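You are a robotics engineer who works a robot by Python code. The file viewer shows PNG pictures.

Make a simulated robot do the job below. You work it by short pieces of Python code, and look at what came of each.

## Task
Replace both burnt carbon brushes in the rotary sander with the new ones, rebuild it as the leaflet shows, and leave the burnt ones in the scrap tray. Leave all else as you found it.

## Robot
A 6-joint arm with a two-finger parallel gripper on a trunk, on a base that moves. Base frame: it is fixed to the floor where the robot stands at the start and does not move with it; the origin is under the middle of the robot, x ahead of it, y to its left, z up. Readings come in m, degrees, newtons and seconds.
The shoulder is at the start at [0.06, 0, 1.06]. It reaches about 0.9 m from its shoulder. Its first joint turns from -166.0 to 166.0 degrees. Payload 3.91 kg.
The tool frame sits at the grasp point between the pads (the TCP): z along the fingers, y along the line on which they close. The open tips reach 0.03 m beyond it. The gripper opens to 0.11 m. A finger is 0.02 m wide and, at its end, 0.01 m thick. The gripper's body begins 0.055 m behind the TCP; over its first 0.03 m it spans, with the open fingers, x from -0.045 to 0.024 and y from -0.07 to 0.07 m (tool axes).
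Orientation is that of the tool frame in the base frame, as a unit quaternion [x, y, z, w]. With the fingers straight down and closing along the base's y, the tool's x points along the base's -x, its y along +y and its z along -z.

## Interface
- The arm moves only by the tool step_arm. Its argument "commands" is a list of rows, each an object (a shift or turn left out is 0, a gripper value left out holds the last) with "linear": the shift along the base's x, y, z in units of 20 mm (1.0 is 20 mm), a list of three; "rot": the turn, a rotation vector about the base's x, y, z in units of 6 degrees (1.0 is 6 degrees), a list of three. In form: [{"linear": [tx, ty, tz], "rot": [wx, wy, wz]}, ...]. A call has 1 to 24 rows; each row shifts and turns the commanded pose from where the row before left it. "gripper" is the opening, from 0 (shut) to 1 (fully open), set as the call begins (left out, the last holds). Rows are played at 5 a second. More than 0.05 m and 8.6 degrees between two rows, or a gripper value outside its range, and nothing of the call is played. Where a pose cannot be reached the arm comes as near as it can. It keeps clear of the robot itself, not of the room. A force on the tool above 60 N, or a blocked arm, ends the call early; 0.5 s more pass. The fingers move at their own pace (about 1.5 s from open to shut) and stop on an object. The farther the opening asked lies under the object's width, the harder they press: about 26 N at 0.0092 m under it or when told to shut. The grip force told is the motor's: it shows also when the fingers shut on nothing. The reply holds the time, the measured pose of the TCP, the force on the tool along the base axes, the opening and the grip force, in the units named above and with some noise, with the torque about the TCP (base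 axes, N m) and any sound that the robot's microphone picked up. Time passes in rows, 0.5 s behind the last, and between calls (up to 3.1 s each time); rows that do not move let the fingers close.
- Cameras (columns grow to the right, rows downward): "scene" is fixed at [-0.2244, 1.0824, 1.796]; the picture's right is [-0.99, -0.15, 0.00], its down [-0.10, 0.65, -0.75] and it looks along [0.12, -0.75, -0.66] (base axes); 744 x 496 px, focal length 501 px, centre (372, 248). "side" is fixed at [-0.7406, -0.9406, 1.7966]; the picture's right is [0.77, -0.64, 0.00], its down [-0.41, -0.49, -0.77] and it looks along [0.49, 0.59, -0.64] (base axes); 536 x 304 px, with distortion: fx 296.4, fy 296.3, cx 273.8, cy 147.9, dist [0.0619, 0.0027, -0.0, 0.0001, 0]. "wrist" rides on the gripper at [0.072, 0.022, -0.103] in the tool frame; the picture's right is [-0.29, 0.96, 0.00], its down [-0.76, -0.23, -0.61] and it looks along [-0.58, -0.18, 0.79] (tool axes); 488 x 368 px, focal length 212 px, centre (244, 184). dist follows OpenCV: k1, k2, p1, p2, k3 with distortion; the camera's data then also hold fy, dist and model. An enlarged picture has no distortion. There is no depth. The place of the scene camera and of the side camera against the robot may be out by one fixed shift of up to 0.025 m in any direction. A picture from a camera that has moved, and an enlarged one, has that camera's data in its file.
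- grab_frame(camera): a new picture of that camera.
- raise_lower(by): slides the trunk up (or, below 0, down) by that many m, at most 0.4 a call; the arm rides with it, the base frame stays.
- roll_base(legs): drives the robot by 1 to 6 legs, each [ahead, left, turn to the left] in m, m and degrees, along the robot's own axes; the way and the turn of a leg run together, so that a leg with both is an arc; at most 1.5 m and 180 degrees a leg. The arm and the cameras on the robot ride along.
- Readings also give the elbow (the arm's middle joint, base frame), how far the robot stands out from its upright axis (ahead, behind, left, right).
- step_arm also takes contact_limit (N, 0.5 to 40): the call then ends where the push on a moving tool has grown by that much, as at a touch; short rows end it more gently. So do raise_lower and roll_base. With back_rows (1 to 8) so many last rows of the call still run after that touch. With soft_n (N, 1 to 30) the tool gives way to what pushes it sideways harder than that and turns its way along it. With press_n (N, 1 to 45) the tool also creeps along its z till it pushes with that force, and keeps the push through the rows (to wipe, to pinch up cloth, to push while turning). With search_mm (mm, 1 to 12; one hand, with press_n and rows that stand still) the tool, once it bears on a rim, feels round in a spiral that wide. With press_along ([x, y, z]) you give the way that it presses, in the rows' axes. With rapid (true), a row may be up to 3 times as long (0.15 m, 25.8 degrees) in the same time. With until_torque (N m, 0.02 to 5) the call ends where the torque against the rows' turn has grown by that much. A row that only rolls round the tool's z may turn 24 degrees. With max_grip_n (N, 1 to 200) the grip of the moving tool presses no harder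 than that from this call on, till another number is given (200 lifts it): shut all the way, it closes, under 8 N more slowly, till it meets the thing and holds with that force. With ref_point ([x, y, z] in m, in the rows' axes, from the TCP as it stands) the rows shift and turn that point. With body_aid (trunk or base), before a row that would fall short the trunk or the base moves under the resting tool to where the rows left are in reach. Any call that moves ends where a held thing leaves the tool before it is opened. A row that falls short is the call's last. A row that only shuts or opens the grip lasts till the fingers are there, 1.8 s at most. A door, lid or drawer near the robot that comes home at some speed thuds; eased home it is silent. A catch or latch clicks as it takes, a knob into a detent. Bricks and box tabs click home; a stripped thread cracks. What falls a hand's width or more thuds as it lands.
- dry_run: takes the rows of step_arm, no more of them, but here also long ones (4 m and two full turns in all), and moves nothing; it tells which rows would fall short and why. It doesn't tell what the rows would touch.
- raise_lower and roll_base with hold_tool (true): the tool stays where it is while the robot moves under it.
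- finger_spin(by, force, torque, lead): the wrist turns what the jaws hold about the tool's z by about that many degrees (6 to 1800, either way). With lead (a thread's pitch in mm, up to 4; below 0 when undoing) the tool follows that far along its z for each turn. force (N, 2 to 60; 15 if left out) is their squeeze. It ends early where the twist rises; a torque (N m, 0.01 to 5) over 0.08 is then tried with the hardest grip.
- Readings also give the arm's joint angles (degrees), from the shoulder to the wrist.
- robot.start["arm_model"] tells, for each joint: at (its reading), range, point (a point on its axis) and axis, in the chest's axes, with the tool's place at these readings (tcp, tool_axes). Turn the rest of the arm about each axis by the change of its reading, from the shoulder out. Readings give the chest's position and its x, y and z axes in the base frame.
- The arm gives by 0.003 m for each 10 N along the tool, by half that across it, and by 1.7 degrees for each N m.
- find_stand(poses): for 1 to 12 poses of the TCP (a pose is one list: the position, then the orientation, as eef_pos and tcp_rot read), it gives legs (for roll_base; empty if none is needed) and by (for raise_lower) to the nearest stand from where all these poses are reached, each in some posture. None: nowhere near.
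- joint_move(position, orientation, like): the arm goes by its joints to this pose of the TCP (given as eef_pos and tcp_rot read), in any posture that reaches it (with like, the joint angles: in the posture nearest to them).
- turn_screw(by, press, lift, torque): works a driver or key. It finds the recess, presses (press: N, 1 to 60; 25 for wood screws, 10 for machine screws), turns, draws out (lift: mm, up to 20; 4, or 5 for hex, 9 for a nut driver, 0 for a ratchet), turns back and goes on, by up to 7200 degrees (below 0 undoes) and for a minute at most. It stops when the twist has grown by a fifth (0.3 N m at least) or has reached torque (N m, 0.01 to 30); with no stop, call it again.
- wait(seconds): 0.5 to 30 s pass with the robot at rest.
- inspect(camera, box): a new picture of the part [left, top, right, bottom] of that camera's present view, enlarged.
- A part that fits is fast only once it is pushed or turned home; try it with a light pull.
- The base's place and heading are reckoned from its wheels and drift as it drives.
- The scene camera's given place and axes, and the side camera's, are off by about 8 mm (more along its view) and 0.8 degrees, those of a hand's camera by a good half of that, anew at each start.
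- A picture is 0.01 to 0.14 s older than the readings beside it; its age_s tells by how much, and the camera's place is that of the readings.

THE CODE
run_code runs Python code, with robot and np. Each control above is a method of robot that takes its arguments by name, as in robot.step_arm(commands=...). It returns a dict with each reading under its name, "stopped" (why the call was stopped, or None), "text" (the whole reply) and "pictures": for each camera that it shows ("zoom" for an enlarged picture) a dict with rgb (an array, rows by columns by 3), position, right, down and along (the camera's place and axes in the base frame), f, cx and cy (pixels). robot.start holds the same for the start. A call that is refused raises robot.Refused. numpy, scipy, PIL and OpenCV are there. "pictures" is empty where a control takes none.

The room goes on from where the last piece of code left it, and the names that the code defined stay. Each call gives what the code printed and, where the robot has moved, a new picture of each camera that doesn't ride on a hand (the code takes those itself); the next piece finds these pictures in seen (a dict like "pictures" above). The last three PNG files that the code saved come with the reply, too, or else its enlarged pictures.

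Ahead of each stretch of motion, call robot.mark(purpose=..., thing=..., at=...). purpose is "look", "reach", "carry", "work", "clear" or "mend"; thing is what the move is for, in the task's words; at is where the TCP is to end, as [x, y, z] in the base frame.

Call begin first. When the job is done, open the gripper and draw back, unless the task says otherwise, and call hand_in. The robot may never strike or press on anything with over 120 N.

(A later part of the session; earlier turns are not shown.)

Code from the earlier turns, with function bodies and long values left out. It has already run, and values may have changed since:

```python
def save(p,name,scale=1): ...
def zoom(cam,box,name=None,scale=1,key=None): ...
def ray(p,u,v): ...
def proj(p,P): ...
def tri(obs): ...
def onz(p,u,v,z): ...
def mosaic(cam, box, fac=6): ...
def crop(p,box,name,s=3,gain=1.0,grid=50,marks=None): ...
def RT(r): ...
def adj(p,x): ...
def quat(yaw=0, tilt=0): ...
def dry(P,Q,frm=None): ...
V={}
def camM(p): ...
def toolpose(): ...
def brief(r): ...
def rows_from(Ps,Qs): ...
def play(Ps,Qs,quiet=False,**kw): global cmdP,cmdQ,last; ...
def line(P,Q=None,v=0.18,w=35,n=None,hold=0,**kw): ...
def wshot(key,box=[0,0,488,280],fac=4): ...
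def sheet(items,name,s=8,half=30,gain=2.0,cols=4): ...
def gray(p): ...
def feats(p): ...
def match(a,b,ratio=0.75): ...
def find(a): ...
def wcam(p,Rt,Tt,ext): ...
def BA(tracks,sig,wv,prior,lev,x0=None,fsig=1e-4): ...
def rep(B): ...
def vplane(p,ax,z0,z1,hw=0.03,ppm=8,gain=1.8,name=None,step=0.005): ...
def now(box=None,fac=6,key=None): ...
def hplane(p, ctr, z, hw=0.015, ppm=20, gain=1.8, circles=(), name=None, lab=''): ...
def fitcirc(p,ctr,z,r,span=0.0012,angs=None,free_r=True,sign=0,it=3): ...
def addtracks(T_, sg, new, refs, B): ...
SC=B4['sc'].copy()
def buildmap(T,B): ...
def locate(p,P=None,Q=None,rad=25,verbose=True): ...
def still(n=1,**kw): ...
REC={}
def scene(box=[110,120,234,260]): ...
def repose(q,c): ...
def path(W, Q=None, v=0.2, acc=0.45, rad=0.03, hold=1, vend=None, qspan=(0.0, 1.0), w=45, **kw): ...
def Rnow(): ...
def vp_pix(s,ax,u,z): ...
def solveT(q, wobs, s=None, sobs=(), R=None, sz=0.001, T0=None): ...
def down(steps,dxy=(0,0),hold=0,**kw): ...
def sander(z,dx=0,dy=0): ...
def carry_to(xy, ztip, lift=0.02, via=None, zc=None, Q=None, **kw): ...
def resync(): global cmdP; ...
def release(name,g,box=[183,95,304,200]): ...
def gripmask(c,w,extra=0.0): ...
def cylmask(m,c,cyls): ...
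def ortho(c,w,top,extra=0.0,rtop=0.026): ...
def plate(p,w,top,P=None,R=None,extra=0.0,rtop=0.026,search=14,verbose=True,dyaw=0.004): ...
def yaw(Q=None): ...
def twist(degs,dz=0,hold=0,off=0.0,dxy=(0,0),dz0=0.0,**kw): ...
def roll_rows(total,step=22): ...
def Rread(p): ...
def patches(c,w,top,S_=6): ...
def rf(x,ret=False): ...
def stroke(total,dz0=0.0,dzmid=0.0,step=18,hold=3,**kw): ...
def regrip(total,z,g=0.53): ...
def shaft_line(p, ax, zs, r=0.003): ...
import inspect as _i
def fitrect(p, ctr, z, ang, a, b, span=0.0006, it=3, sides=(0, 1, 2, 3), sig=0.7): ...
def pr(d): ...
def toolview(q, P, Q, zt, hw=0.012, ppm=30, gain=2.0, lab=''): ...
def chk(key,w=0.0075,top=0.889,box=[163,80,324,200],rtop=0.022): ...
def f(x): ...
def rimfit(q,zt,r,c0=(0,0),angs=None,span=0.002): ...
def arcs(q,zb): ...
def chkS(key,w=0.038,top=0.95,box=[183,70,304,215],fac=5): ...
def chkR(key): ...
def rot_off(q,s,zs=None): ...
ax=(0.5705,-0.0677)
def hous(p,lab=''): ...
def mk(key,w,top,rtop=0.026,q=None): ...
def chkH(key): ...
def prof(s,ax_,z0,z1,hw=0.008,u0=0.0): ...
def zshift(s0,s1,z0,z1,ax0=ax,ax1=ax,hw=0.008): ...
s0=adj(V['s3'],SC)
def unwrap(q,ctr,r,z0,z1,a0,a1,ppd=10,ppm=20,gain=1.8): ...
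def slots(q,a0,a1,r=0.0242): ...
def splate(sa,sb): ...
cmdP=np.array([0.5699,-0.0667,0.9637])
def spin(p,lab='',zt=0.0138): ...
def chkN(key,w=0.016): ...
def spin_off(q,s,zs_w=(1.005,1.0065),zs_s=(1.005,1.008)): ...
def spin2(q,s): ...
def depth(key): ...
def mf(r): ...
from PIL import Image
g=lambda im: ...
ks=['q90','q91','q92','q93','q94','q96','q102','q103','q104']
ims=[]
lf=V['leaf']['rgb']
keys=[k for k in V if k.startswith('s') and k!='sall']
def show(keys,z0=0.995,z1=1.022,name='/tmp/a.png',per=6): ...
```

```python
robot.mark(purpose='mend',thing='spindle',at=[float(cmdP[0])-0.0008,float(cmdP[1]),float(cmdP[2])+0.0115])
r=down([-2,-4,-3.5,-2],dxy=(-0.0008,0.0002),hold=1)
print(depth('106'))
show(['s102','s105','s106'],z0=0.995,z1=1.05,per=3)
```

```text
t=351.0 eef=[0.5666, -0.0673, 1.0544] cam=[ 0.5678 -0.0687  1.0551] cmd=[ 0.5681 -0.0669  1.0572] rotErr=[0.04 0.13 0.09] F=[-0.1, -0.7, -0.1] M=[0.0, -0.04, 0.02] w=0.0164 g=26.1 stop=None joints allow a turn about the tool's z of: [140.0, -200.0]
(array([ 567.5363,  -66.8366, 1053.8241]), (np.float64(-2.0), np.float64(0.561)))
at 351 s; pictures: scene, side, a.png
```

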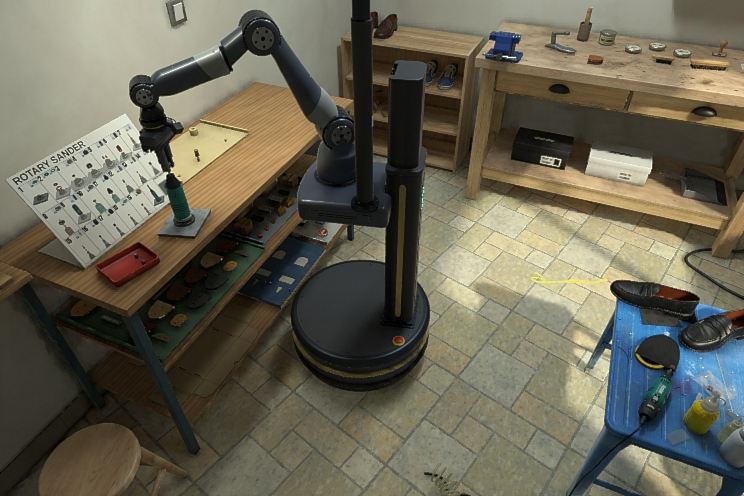

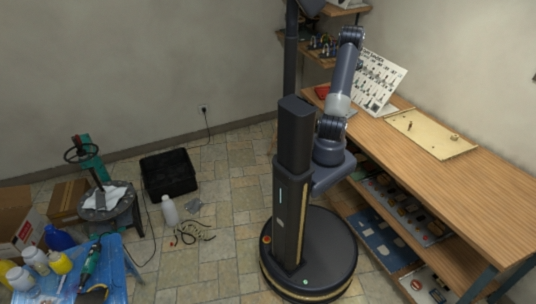

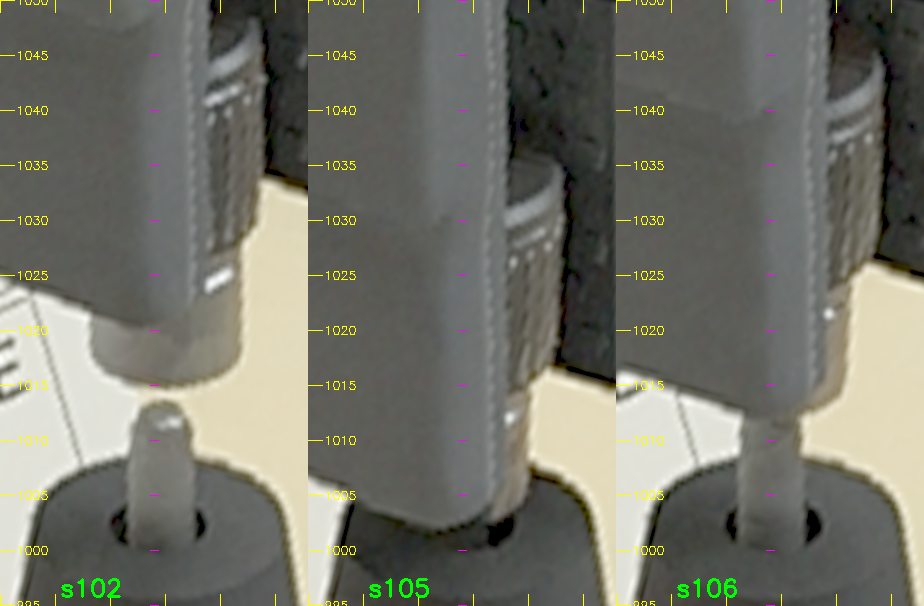

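```python
robot.mark(purpose='carry',thing='spindle',at=[float(cmdP[0]),float(cmdP[1]),1.045])
r=down([2,3,3,2,1.2,0.8,0.6],hold=2,contact_limit=2.5)
print(depth('107'))
show(['s98','s105','s107'],z0=0.995,z1=1.05,per=3)
```

```text
t=353.0 eef=[0.5673, -0.0677, 1.0446] cam=[ 0.5684 -0.069   1.0441] cmd=[ 0.5681 -0.0669  1.0446] rotErr=[-0.08  0.21  0.09] F=[0.0, -0.1, 0.4] M=[0.02, -0.02, -0.01] w=0.0164 g=25.8 stop=None mean force: [0.23, -0.1, 0.55] | joints allow a turn about the tool's z of: [140.0, -200.0]
(array([ 567.2029,  -67.5563, 1042.7246]), (np.float64(1.0), np.float64(0.908)))
at 353 s; pictures: scene, side, a.png
```

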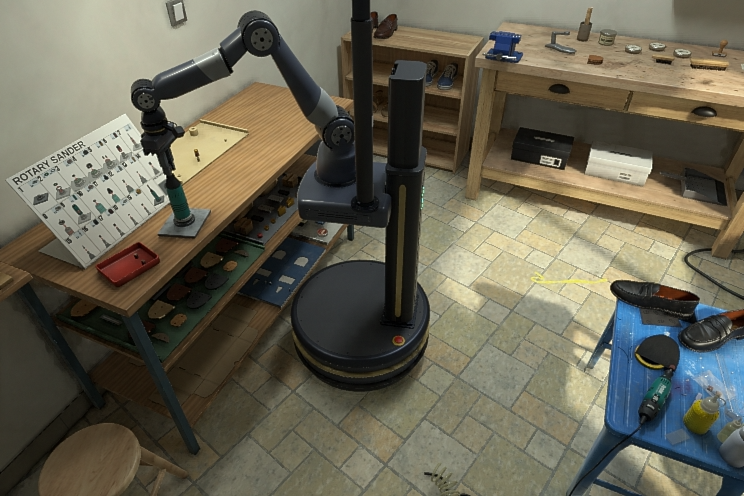

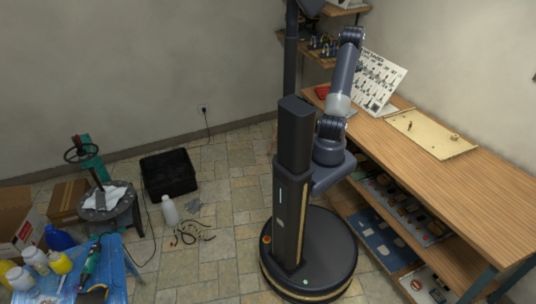

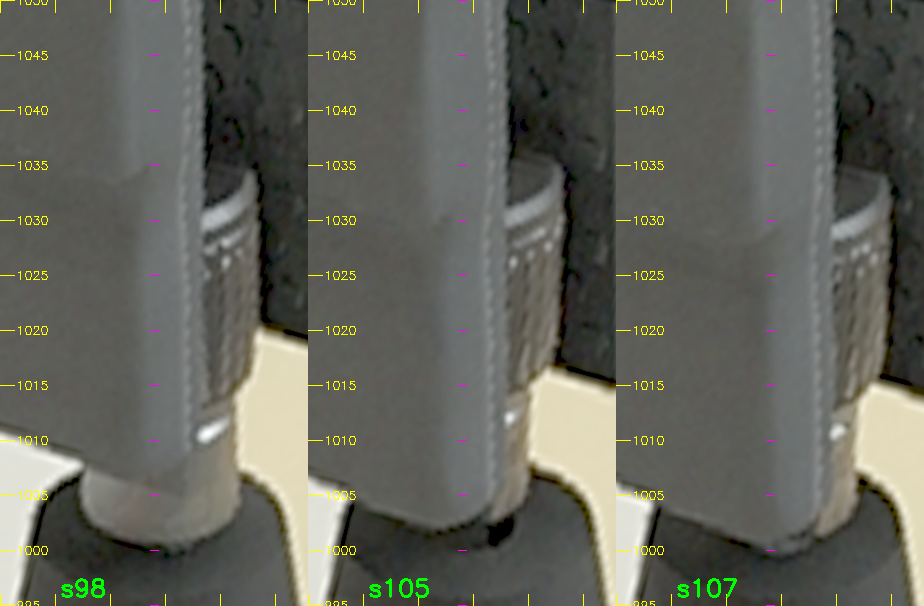

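```python
robot.mark(purpose='clear',thing='spindle',at=[0.5700,-0.0670,1.072])
r=still(1,gripper=0.24)
r=down([-3,-7,-8,-6,-3.5],dxy=(0.0019,0.0),hold=1)
print(depth('108'))
a=[vplane(s0,ax,0.99,1.05,hw=0.02,ppm=14,gain=2.2),vplane(V['s8'],ax,0.99,1.05,hw=0.02,ppm=14,gain=2.2),vplane(V['s108'],ax,0.99,1.05,hw=0.02,ppm=14,gain=2.2)]
Image.fromarray(np.hstack(a)).save('/tmp/a.png')
print('spindle',zshift(s0,V['s108'],0.998,1.03))
```

```text
t=353.8 eef=[0.567, -0.0673, 1.0443] cam=[ 0.5681 -0.0686  1.0438] cmd=[ 0.5681 -0.0669  1.0446] rotErr=[-0.14  0.25  0.1 ] F=[1.1, 0.4, 0.1] M=[-0.01, -0.01, -0.03] w=0.0264 g=0.0 stop=None mean force: [0.3, 0.05, 0.05] | joints allow a turn about the tool's z of: [140.0, -200.0]
t=355.1 eef=[0.5707, -0.0685, 1.0722] cam=[ 0.5703 -0.0679  1.0707] cmd=[ 0.57   -0.0669  1.0721] rotErr=[0.05 0.24 0.07] F=[-0.9, 0.7, -0.3] M=[0.0, 0.01, 0.0] w=0.0264 g=0.0 stop=None joints allow a turn about the tool's z of: [140.0, -200.0]
(array([ 570.6547,  -67.5977, 1069.7332]), (np.float64(-1.45), np.float64(0.216)))
spindle (np.float64(1.0), np.float64(0.951))
at 355 s; pictures: scene, side, a.png
```

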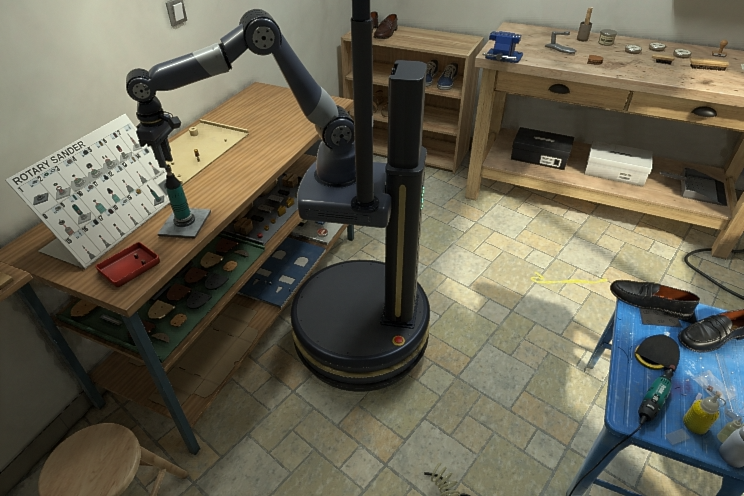

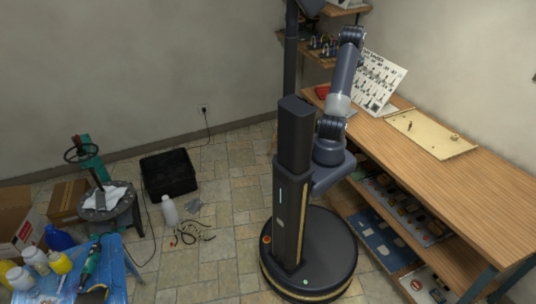

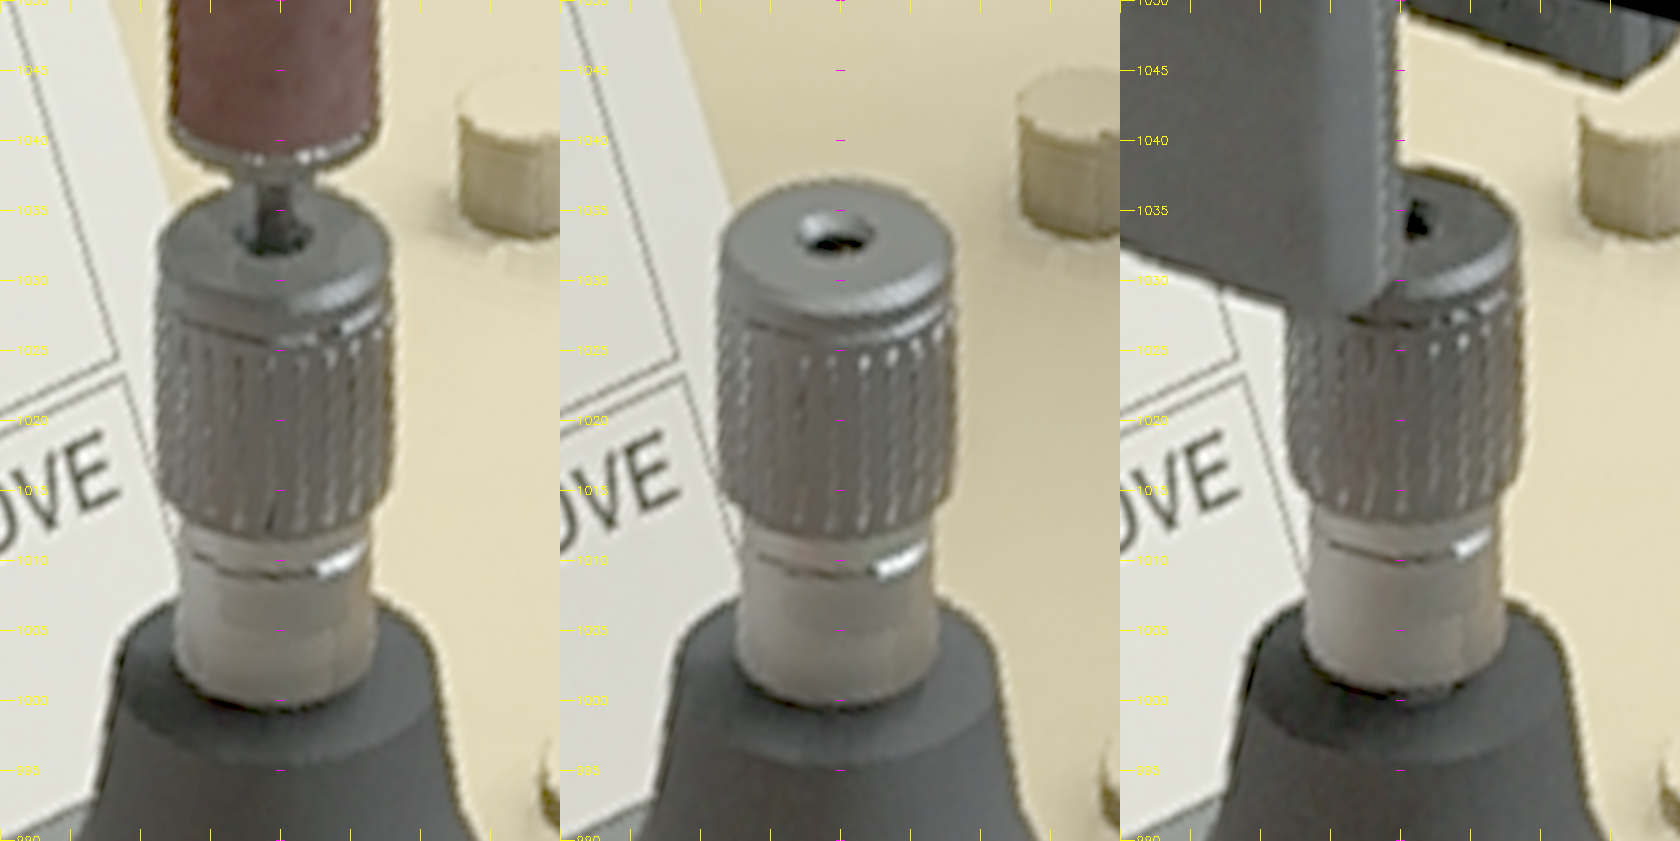

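```python
robot.mark(purpose='work',thing='spindle',at=[0.5695,-0.0670,1.0645])
r=still(1,gripper=0.0)
r=down([1.5,2,1.5,1,0.8,0.8,0.8,0.8,0.8,0.8,0.8],dxy=(-0.0006,0),hold=5,contact_limit=25)
print(r['text'])
print(depth('109'))
a=[vplane(s0,ax,0.99,1.05,hw=0.02,ppm=14,gain=2.2),vplane(V['s108'],ax,0.99,1.05,hw=0.02,ppm=14,gain=2.2),vplane(V['s109'],ax,0.99,1.05,hw=0.02,ppm=14,gain=2.2)]
Image.fromarray(np.hstack(a)).save('/tmp/a.png')
print('spindle',zshift(s0,V['s109'],0.998,1.02))
```

```text
t=355.9 eef=[0.5707, -0.0686, 1.0722] cam=[ 0.5703 -0.068   1.0707] cmd=[ 0.57   -0.0669  1.0721] rotErr=[-0.03  0.3   0.07] F=[0.8, 0.4, -0.1] M=[-0.02, -0.01, -0.03] w=0.0 g=18.9 stop=None mean force: [0.4, -0.22, -0.08] | joints allow a turn about the tool's z of: [140.0, -200.0]
t=359.3 eef=[0.5694, -0.0666, 1.0635] cam=[ 0.57   -0.0671  1.0645] cmd=[ 0.5694 -0.0669  1.0605] rotErr=[0.01 0.   0.1 ] F=[0.1, 0.4, 9.8] M=[-0.01, -0.01, 0.03] w=0.0 g=19.3 stop=None mean force: [0.08, 0.12, 10.02] | joints allow a turn about the tool's z of: [140.0, -200.0]
time: 359.3
eef_pos: [0.5694, -0.0666, 1.0635]
tcp_rot: [0.0, 1.0, 0.001, -0.001]
ft_force: [0.1, 0.4, 9.8]
mean force: [0.08, 0.12, 10.02]
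ft_torque: [-0.01, -0.01, 0.03]
width: 0.0
grasp_force: 19.3
joint angles: [-31.0, 36.4, 0.0, 65.8, 0.2, 77.7, 29.9]
elbow: [0.2908, -0.2305, 1.3731]
joints allow a turn about the tool's z of: [140.0, -200.0]
trunk travel left (down, up): [-0.5, 0.09]
robot x, y, heading: [0.0632, -0.3259, -1.0]
stands out: [0.554, 0.296, 0.322, 0.296]
chest position: [0.0642, -0.3224, 1.0597]
chest axes: [[0.9999, -0.017, -0.0003], [0.017, 0.9999, -0.0008], [0.0003, 0.0008, 1.0]]
(array([ 568.8901,  -66.7829, 1062.9903]), (np.float64(2.0), np.float64(0.465)))
spindle (np.float64(-0.7), np.float64(0.985))
at 359 s; pictures: scene, side, a.png
```

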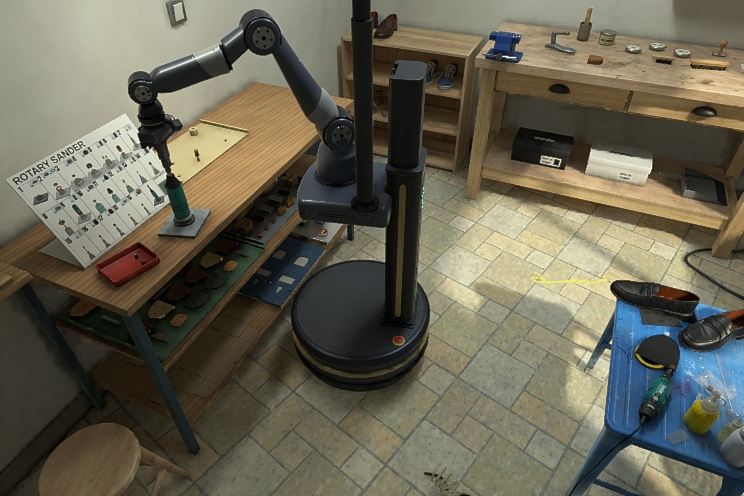

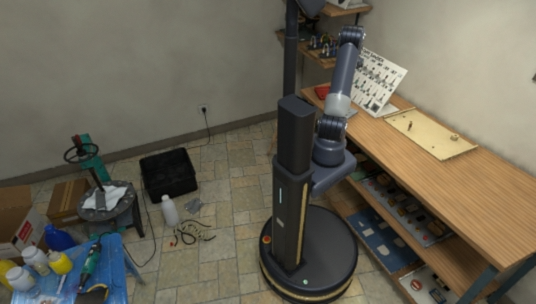

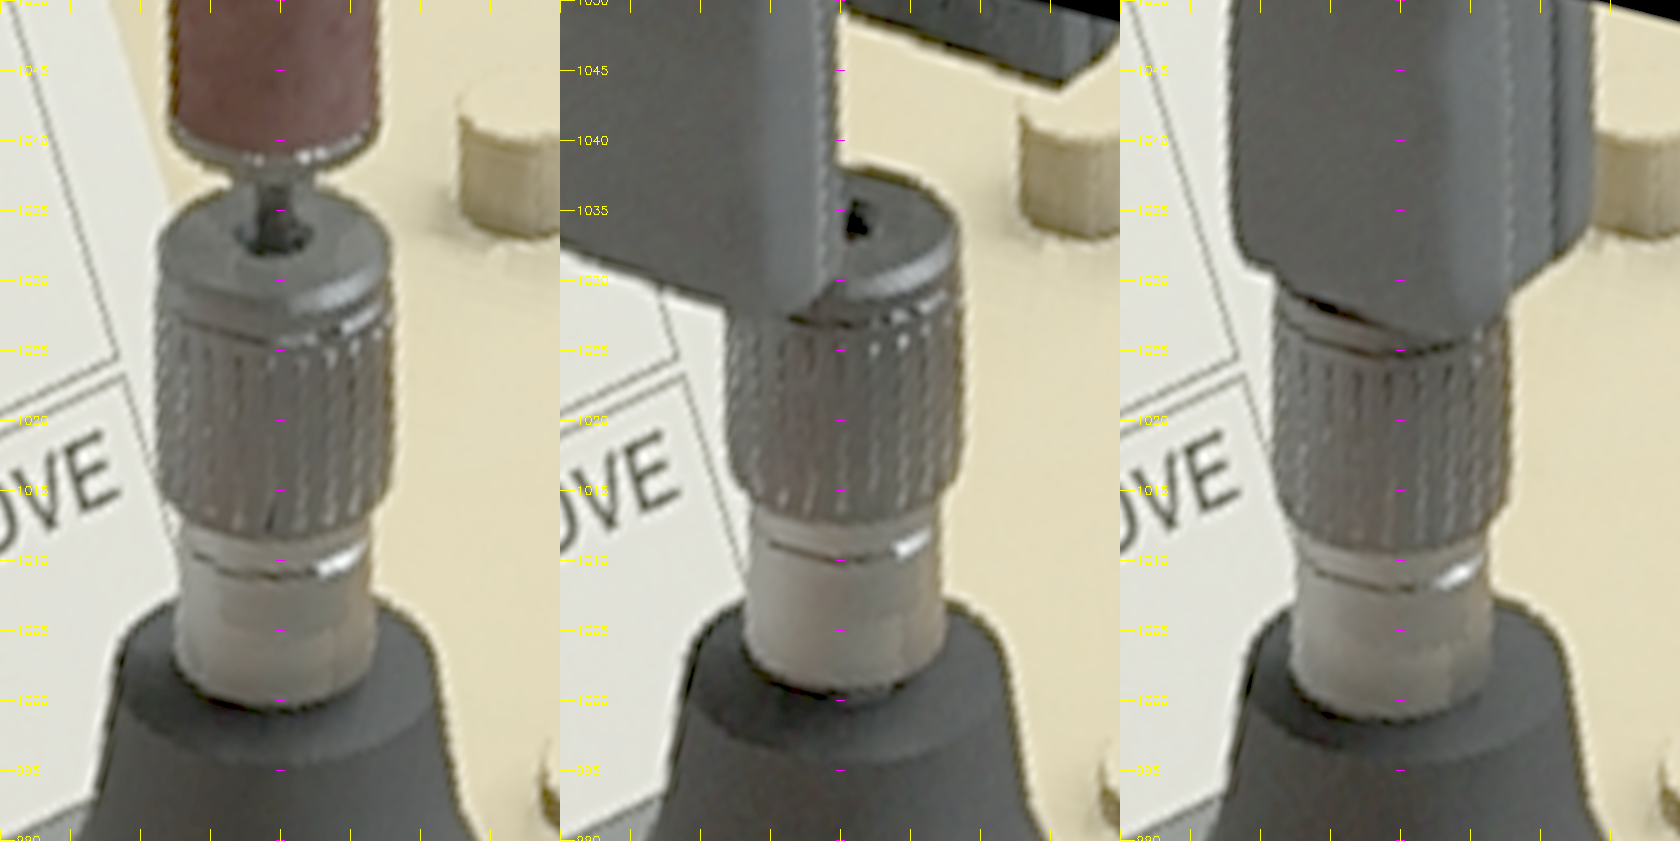

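```python
robot.mark(purpose='clear',thing='spindle',at=[float(cmdP[0]),float(cmdP[1]),1.069])
r=down([-1.5,-2.5,-2.5,-2],hold=1)
print(depth('110'))
a=[vplane(V['s8'],ax,0.99,1.05,hw=0.02,ppm=14,gain=2.2),vplane(V['s109'],ax,0.99,1.05,hw=0.02,ppm=14,gain=2.2),vplane(V['s110'],ax,0.99,1.05,hw=0.02,ppm=14,gain=2.2)]
Image.fromarray(np.hstack(a)).save('/tmp/a.png')
print('spindle',zshift(s0,V['s110'],0.998,1.02), zshift(V['s8'],V['s110'],0.998,1.02),'nose',zshift(s0,V['s110'],0.96,0.998))
q=chkN('110b')
Image.fromarray(np.hstack([g(V['q8']['rgb']) if V['q8']['rgb'].shape==q['rgb'].shape else g(q['rgb']),g(q['rgb'])])).save('/tmp/b.png')
```

```text
t=360.4 eef=[0.5688, -0.0665, 1.0678] cam=[ 0.5691 -0.0658  1.0677] cmd=[ 0.5694 -0.0669  1.069 ] rotErr=[-0.1   0.16  0.15] F=[0.4, -0.5, 0.7] M=[-0.01, 0.01, -0.01] w=0.0 g=19.4 stop=None joints allow a turn about the tool's z of: [140.0, -200.0]
(array([ 568.4261,  -65.8403, 1066.3588]), (np.float64(-0.7), np.float64(0.035)))
spindle (np.float64(-0.3), np.float64(0.994)) (np.float64(-0.25), np.float64(0.99)) nose (np.float64(-0.45), np.float64(0.793))
located [ 568.78  -65.87 1066.47] dev mm [-0.62  1.03 -2.54] deg [-0.07  0.27  0.06] inl 101 / 138 sd [0.18 0.09 0.09]
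at 360 s; pictures: scene, side, a.png, b.png
```

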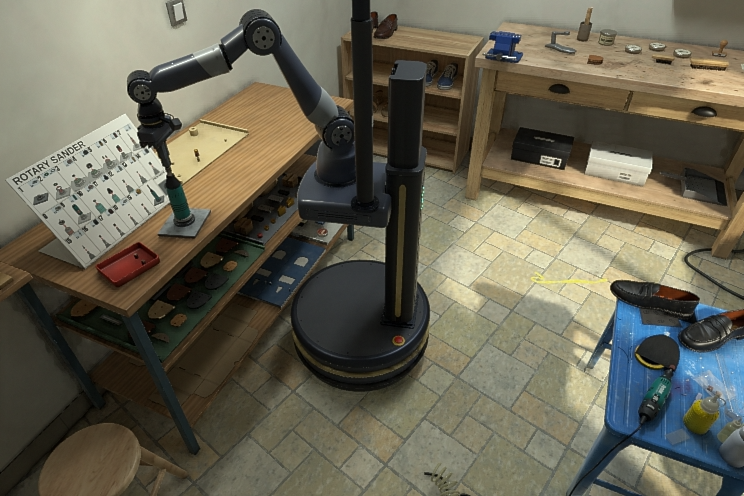

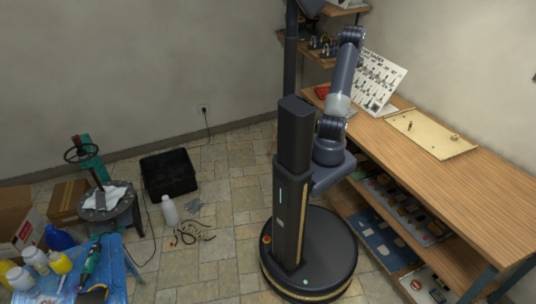

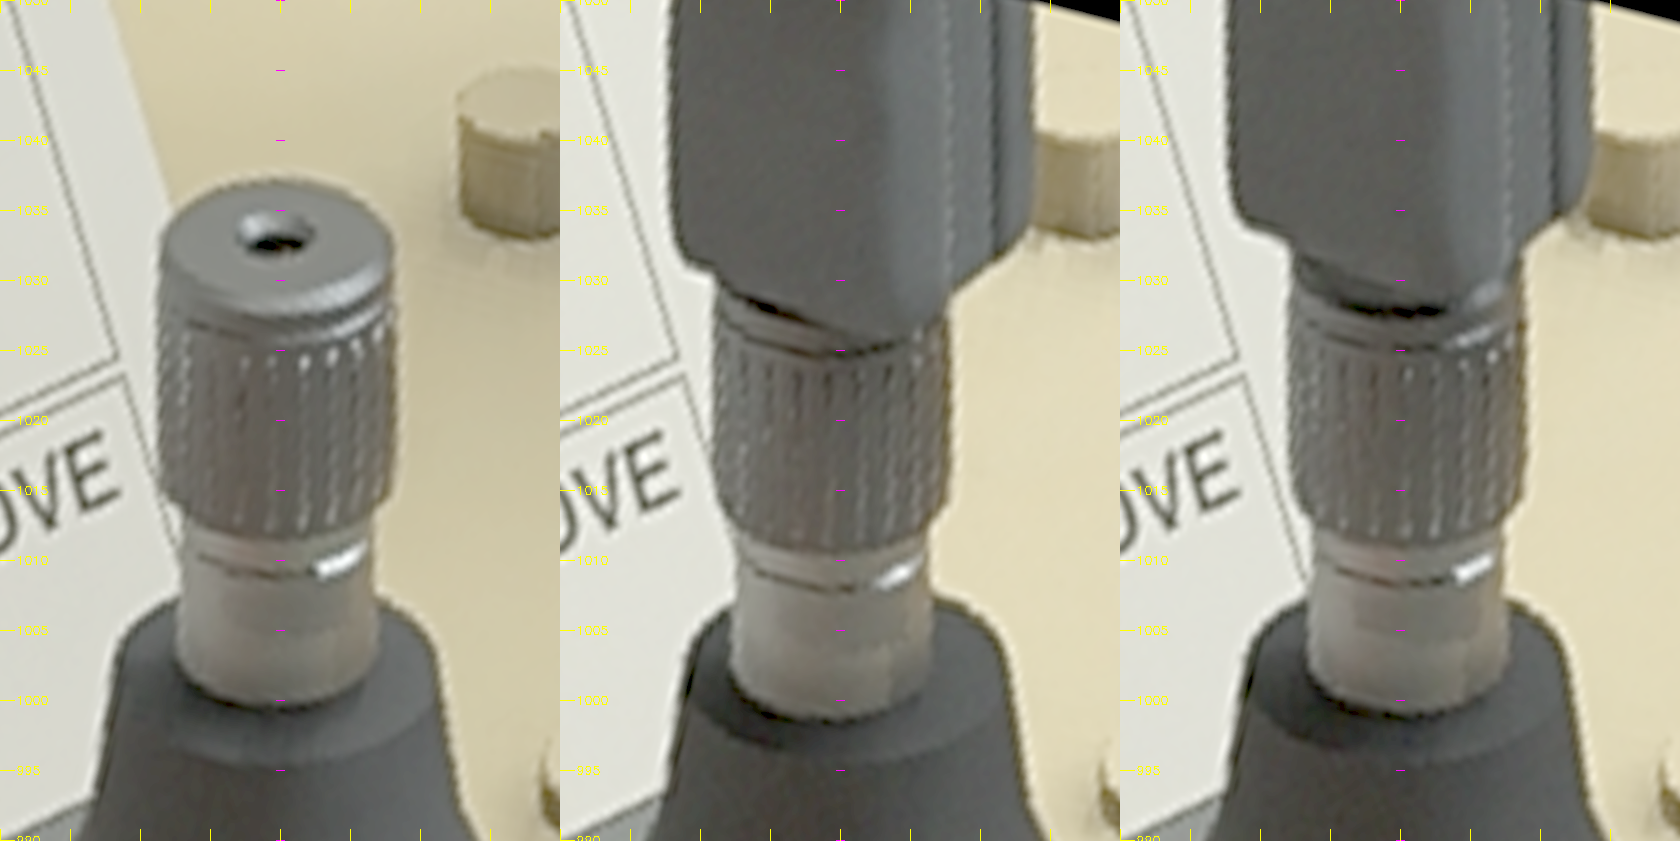

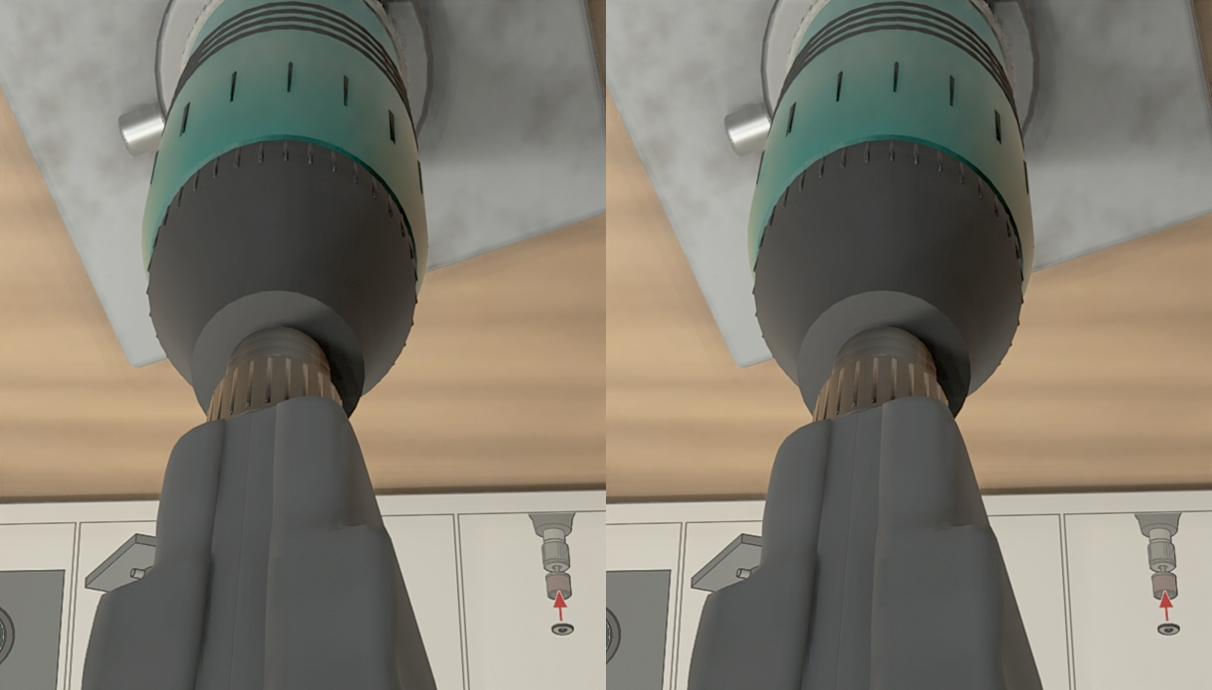

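```python
robot.mark(purpose='reach',thing='spindle',at=[0.5700,-0.0676,1.049])
r=still(1,gripper=0.24)
r=down([3,6,6,3.5,1.5],dxy=(0.0006,-0.0008),hold=1)
print(depth('111'))
q=chkN('111b')
Image.fromarray(g(q['rgb'])).save('/tmp/b.png')
```

```text
t=361.2 eef=[0.5688, -0.0664, 1.0681] cam=[ 0.5691 -0.0657  1.0681] cmd=[ 0.5694 -0.0669  1.069 ] rotErr=[-0.16  0.2   0.16] F=[-0.6, -0.2, 0.4] M=[0.01, -0.02, -0.03] w=0.0261 g=0.0 stop=None mean force: [0.28, -0.2, 0.05] | joints allow a turn about the tool's z of: [140.0, -200.0]
t=362.5 eef=[0.5699, -0.0681, 1.0474] cam=[ 0.5698 -0.0688  1.0477] cmd=[ 0.57   -0.0677  1.049 ] rotErr=[-0.29  0.26  0.06] F=[-0.1, -0.1, 0.8] M=[0.02, -0.03, 0.01] w=0.0261 g=0.1 stop=None joints allow a turn about the tool's z of: [140.0, -200.0]
(array([ 569.6027,  -67.3656, 1046.4055]), (np.float64(-2.0), np.float64(-0.027)))
located [ 569.79  -67.37 1046.55] dev mm [-0.21  0.33 -2.46] deg [-0.15  0.22  0.07] inl 65 / 103 sd [0.24 0.09 0.15]
at 363 s; pictures: scene, side, b.png
```

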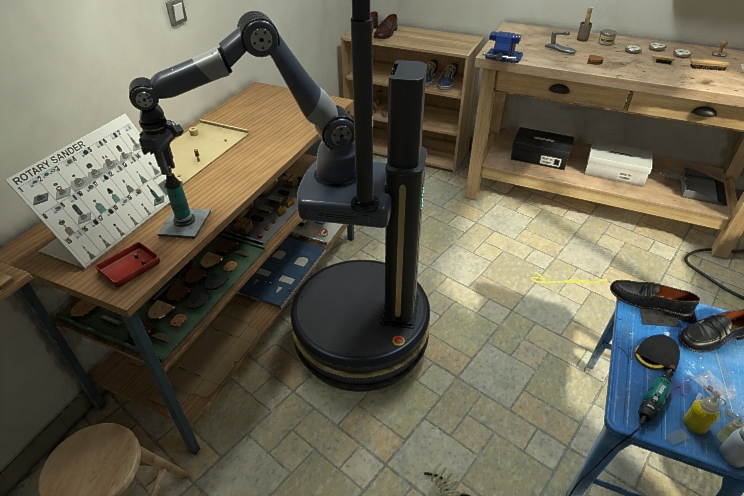

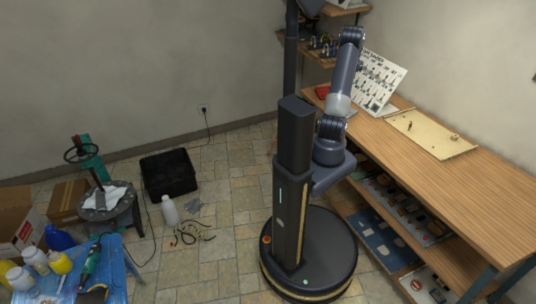

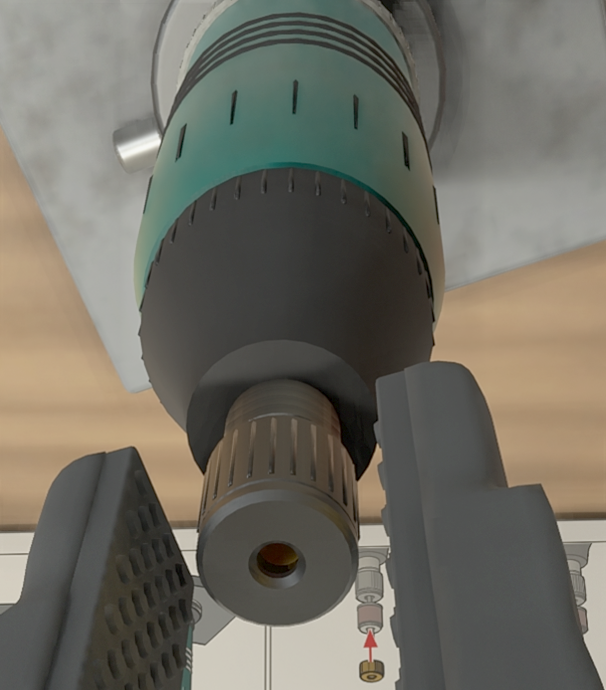

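```python
robot.mark(purpose='work',thing='spindle',at=[0.5700,-0.0677,1.051])
r=still(6,gripper=0.0,max_grip_n=12)
print(depth('112'))
r=down([-0.6,-0.6,-0.6],hold=6)
print(depth('113'))
```

```text
t=364.5 eef=[0.5706, -0.0682, 1.0494] cam=[ 0.5697 -0.0691  1.0482] cmd=[ 0.57   -0.0677  1.049 ] rotErr=[0.13 0.14 0.02] F=[0.5, 0.5, 1.4] M=[0.01, 0.02, -0.02] w=0.0169 g=10.6 stop=None mean force: [-0.02, 0.0, 1.32] | joints allow a turn about the tool's z of: [140.0, -200.0]
(array([ 569.6791,  -67.9325, 1046.918 ]), (np.float64(-0.55), np.float64(0.991)))
t=366.4 eef=[0.5704, -0.068, 1.0492] cam=[ 0.5688 -0.0702  1.0509] cmd=[ 0.57   -0.0677  1.0508] rotErr=[ 0.11 -0.01 -0.03] F=[-0.1, 1.1, 0.4] M=[-0.01, 0.03, -0.02] w=0.0169 g=10.1 stop=None mean force: [0.04, 0.02, -0.11] | joints allow a turn about the tool's z of: [140.0, -200.0]
(array([ 569.4331,  -68.2063, 1048.5509]), (np.float64(0.3), np.float64(0.981)))
at 366 s; pictures: scene, side, 3580_zoom.png, 3581_zoom.png, 3583_zoom.png
```

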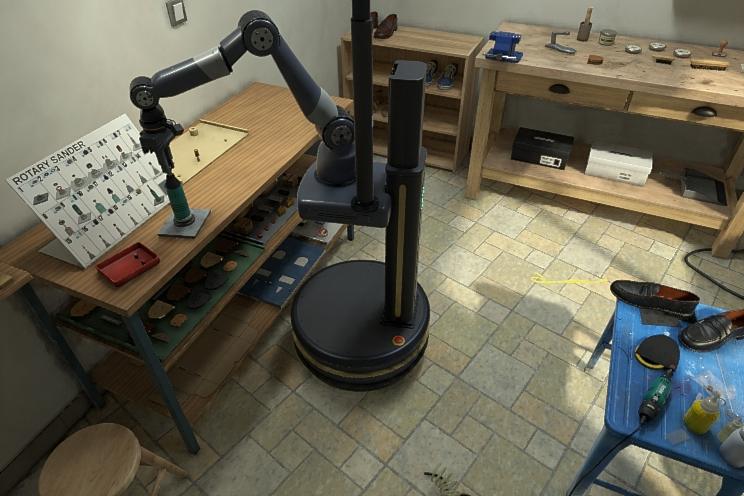

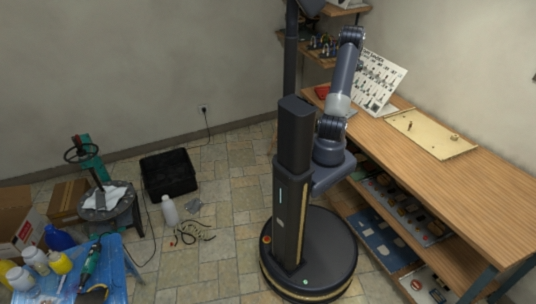

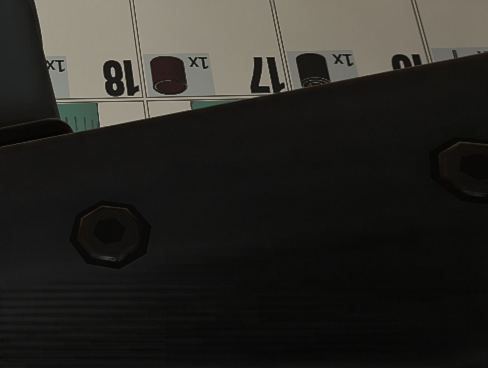

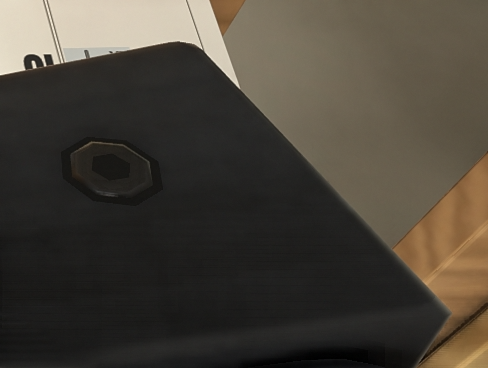

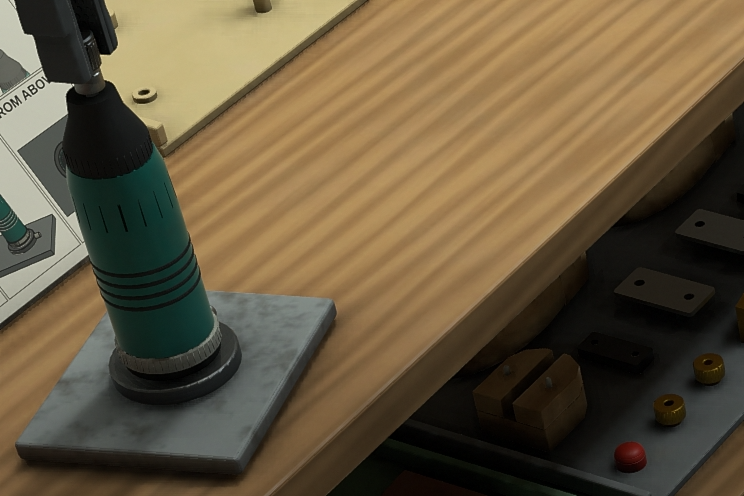

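```python
a=[vplane(V[k],ax,0.99,1.05,hw=0.016,ppm=14,gain=2.2) for k in ['s110','s111','s112','s113']]
Image.fromarray(np.hstack(a)).save('/tmp/a.png')
print(zshift(V['s111'],V['s112'],0.997,1.006),zshift(V['s111'],V['s113'],0.997,1.006))
```

```text
(np.float64(0.05), np.float64(0.984)) (np.float64(0.9), np.float64(0.98))
at 366 s; pictures: a.png
```

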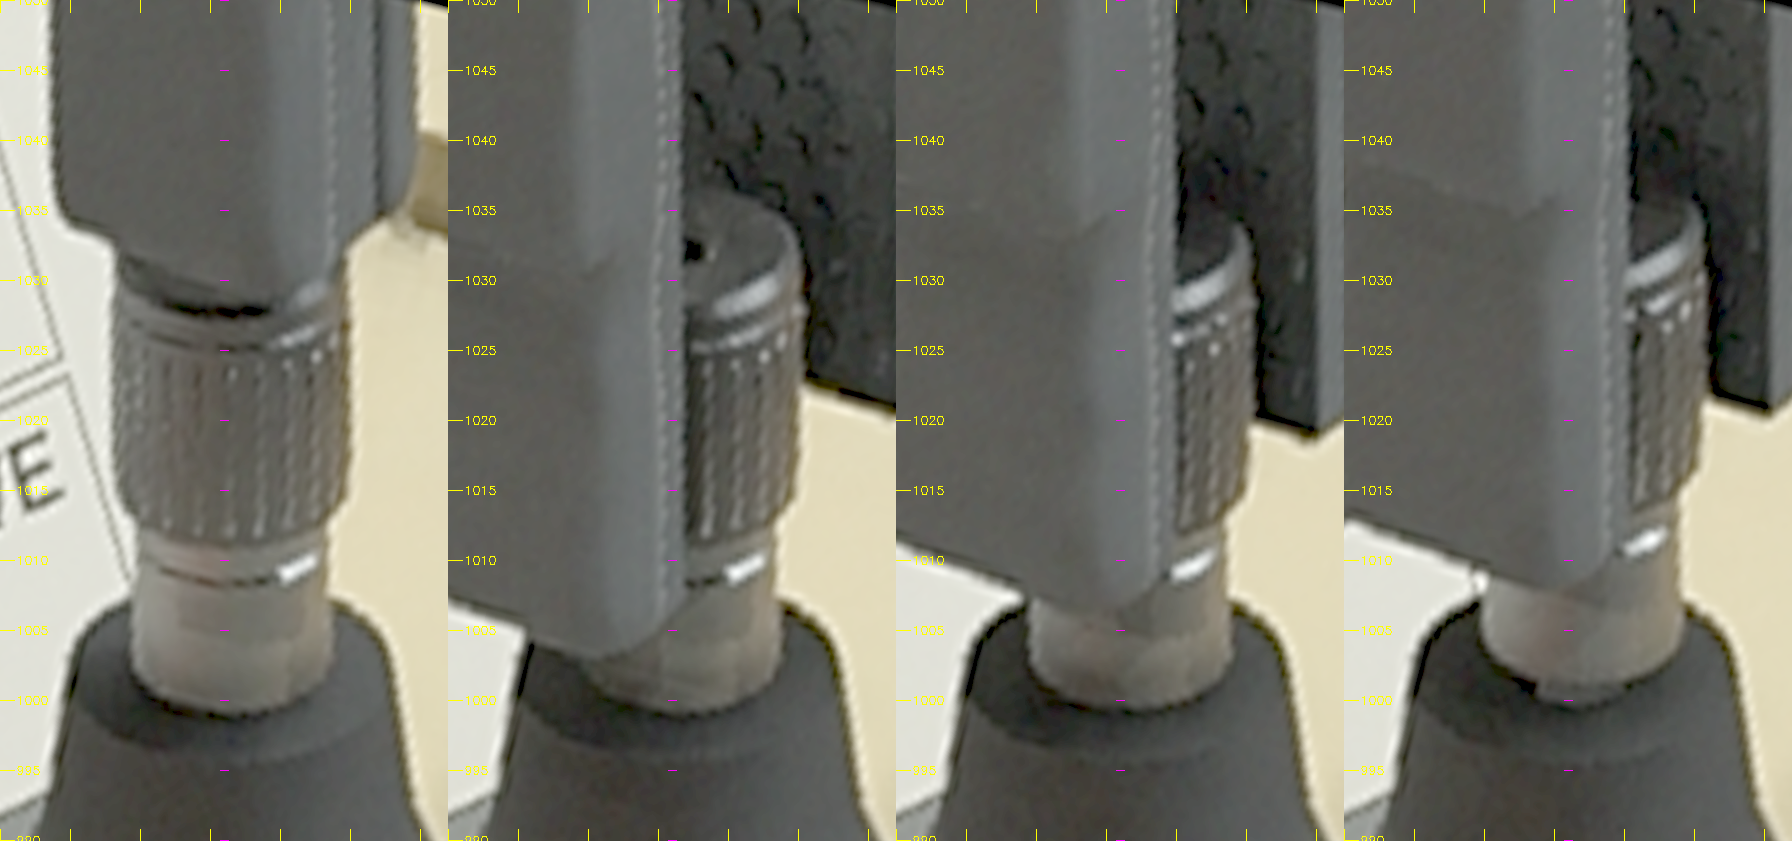

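```python
print([ (k, type(V[k]).__name__, V[k]['rgb'].shape, np.round(V[k]['position'],4).tolist()) for k in ['v3','s3','v4','s4','v5','v6','v7','v8','q8','q9','q10']])
import glob,os
fs=sorted(glob.glob('/tmp/**/*.png',recursive=True),key=os.path.getmtime)
print(len(fs)); print(fs[:60]); print(os.getcwd(), len(os.listdir('.')))
a=[vplane(adj(V[k],SC),ax,0.99,1.08,hw=0.02,ppm=9,gain=2.2) for k in ['s3','s4']]+[vplane(V['s8'],ax,0.99,1.08,hw=0.02,ppm=9,gain=2.2)]
Image.fromarray(np.hstack(a)).save('/tmp/a.png')
```

```text
[('v3', 'dict', (1120, 1952, 3), [0.4952, -0.0379, 1.229]), ('s3', 'dict', (1200, 744, 3), [-0.2244, 1.0824, 1.796]), ('v4', 'dict', (1120, 1952, 3), [0.4999, -0.0477, 1.1758]), ('s4', 'dict', (1200, 744, 3), [-0.2244, 1.0824, 1.796]), ('v5', 'dict', (1120, 1952, 3), [0.497, -0.0461, 1.1751]), ('v6', 'dict', (1104, 1464, 3), [0.4971, -0.0461, 1.1755]), ('v7', 'dict', (1104, 1464, 3), [0.4986, -0.0445, 1.2168]), ('v8', 'dict', (1120, 1952, 3), [0.6104, -0.4082, 1.0121]), ('q8', 'dict', (510, 486, 3), [0.6104, -0.4082, 1.0121]), ('q9', 'dict', (510, 486, 3), [0.6092, -0.407, 1.007]), ('q10', 'dict', (510, 486, 3), [0.6078, -0.4056, 0.9919])]
7
['/tmp/leaf.png', '/tmp/w.png', '/tmp/s.png', '/tmp/cmp.png', '/tmp/qq.png', '/tmp/b.png', '/tmp/a.png']
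/workdir/runs/start0 10
at 366 s; pictures: a.png
```

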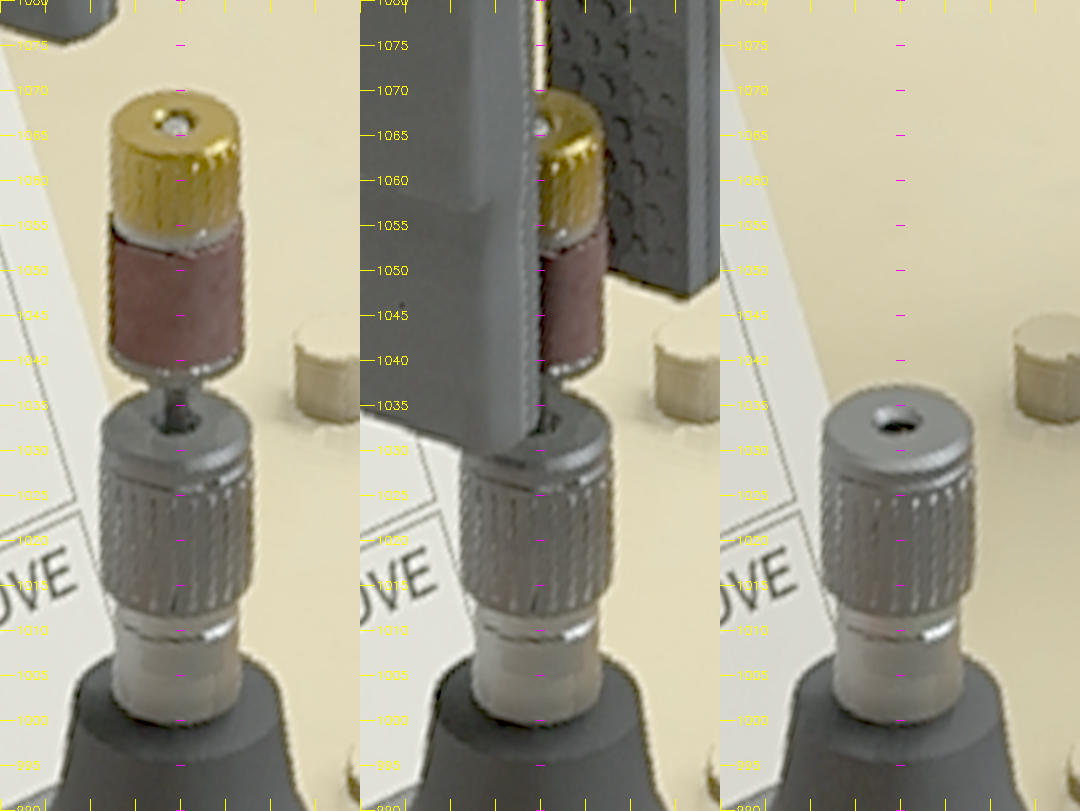

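```python
for k in ['bit','bit_up','cnut','cnut_up']:
    v=REC[k]; print(k,{a:(np.round(b,4).tolist() if isinstance(b,np.ndarray) and b.size<4 else type(b).__name__) for a,b in v.items()})
a=g(V['v6']['rgb'])[300:800,500:950]; b=g(V['v7']['rgb'])[300:800,500:950]
Image.fromarray(np.hstack([a,b])).resize((1800,1000),Image.BICUBIC).save('/tmp/a.png')
```

```text
bit {'cmd': [0.5695, -0.0659, 1.072], 'T': [0.5697, -0.0668, 1.0718], 'R': 'ndarray', 'img': 'dict'}
bit_up {'cmd': [0.5695, -0.0659, 1.114], 'T': [0.5703, -0.066, 1.113], 'R': 'ndarray', 'img': 'dict', 's': 'dict'}
cnut {'cmd': [0.57, -0.0663, 1.0481], 'T': [0.5703, -0.0666, 1.0475], 'R': 'ndarray', 'img': 'dict'}
cnut_up {'cmd': [0.57, -0.0666, 1.0691], 'T': [0.5707, -0.0672, 1.0686], 'R': 'ndarray', 'img': 'dict', 's': 'dict'}
at 366 s; pictures: a.png
```

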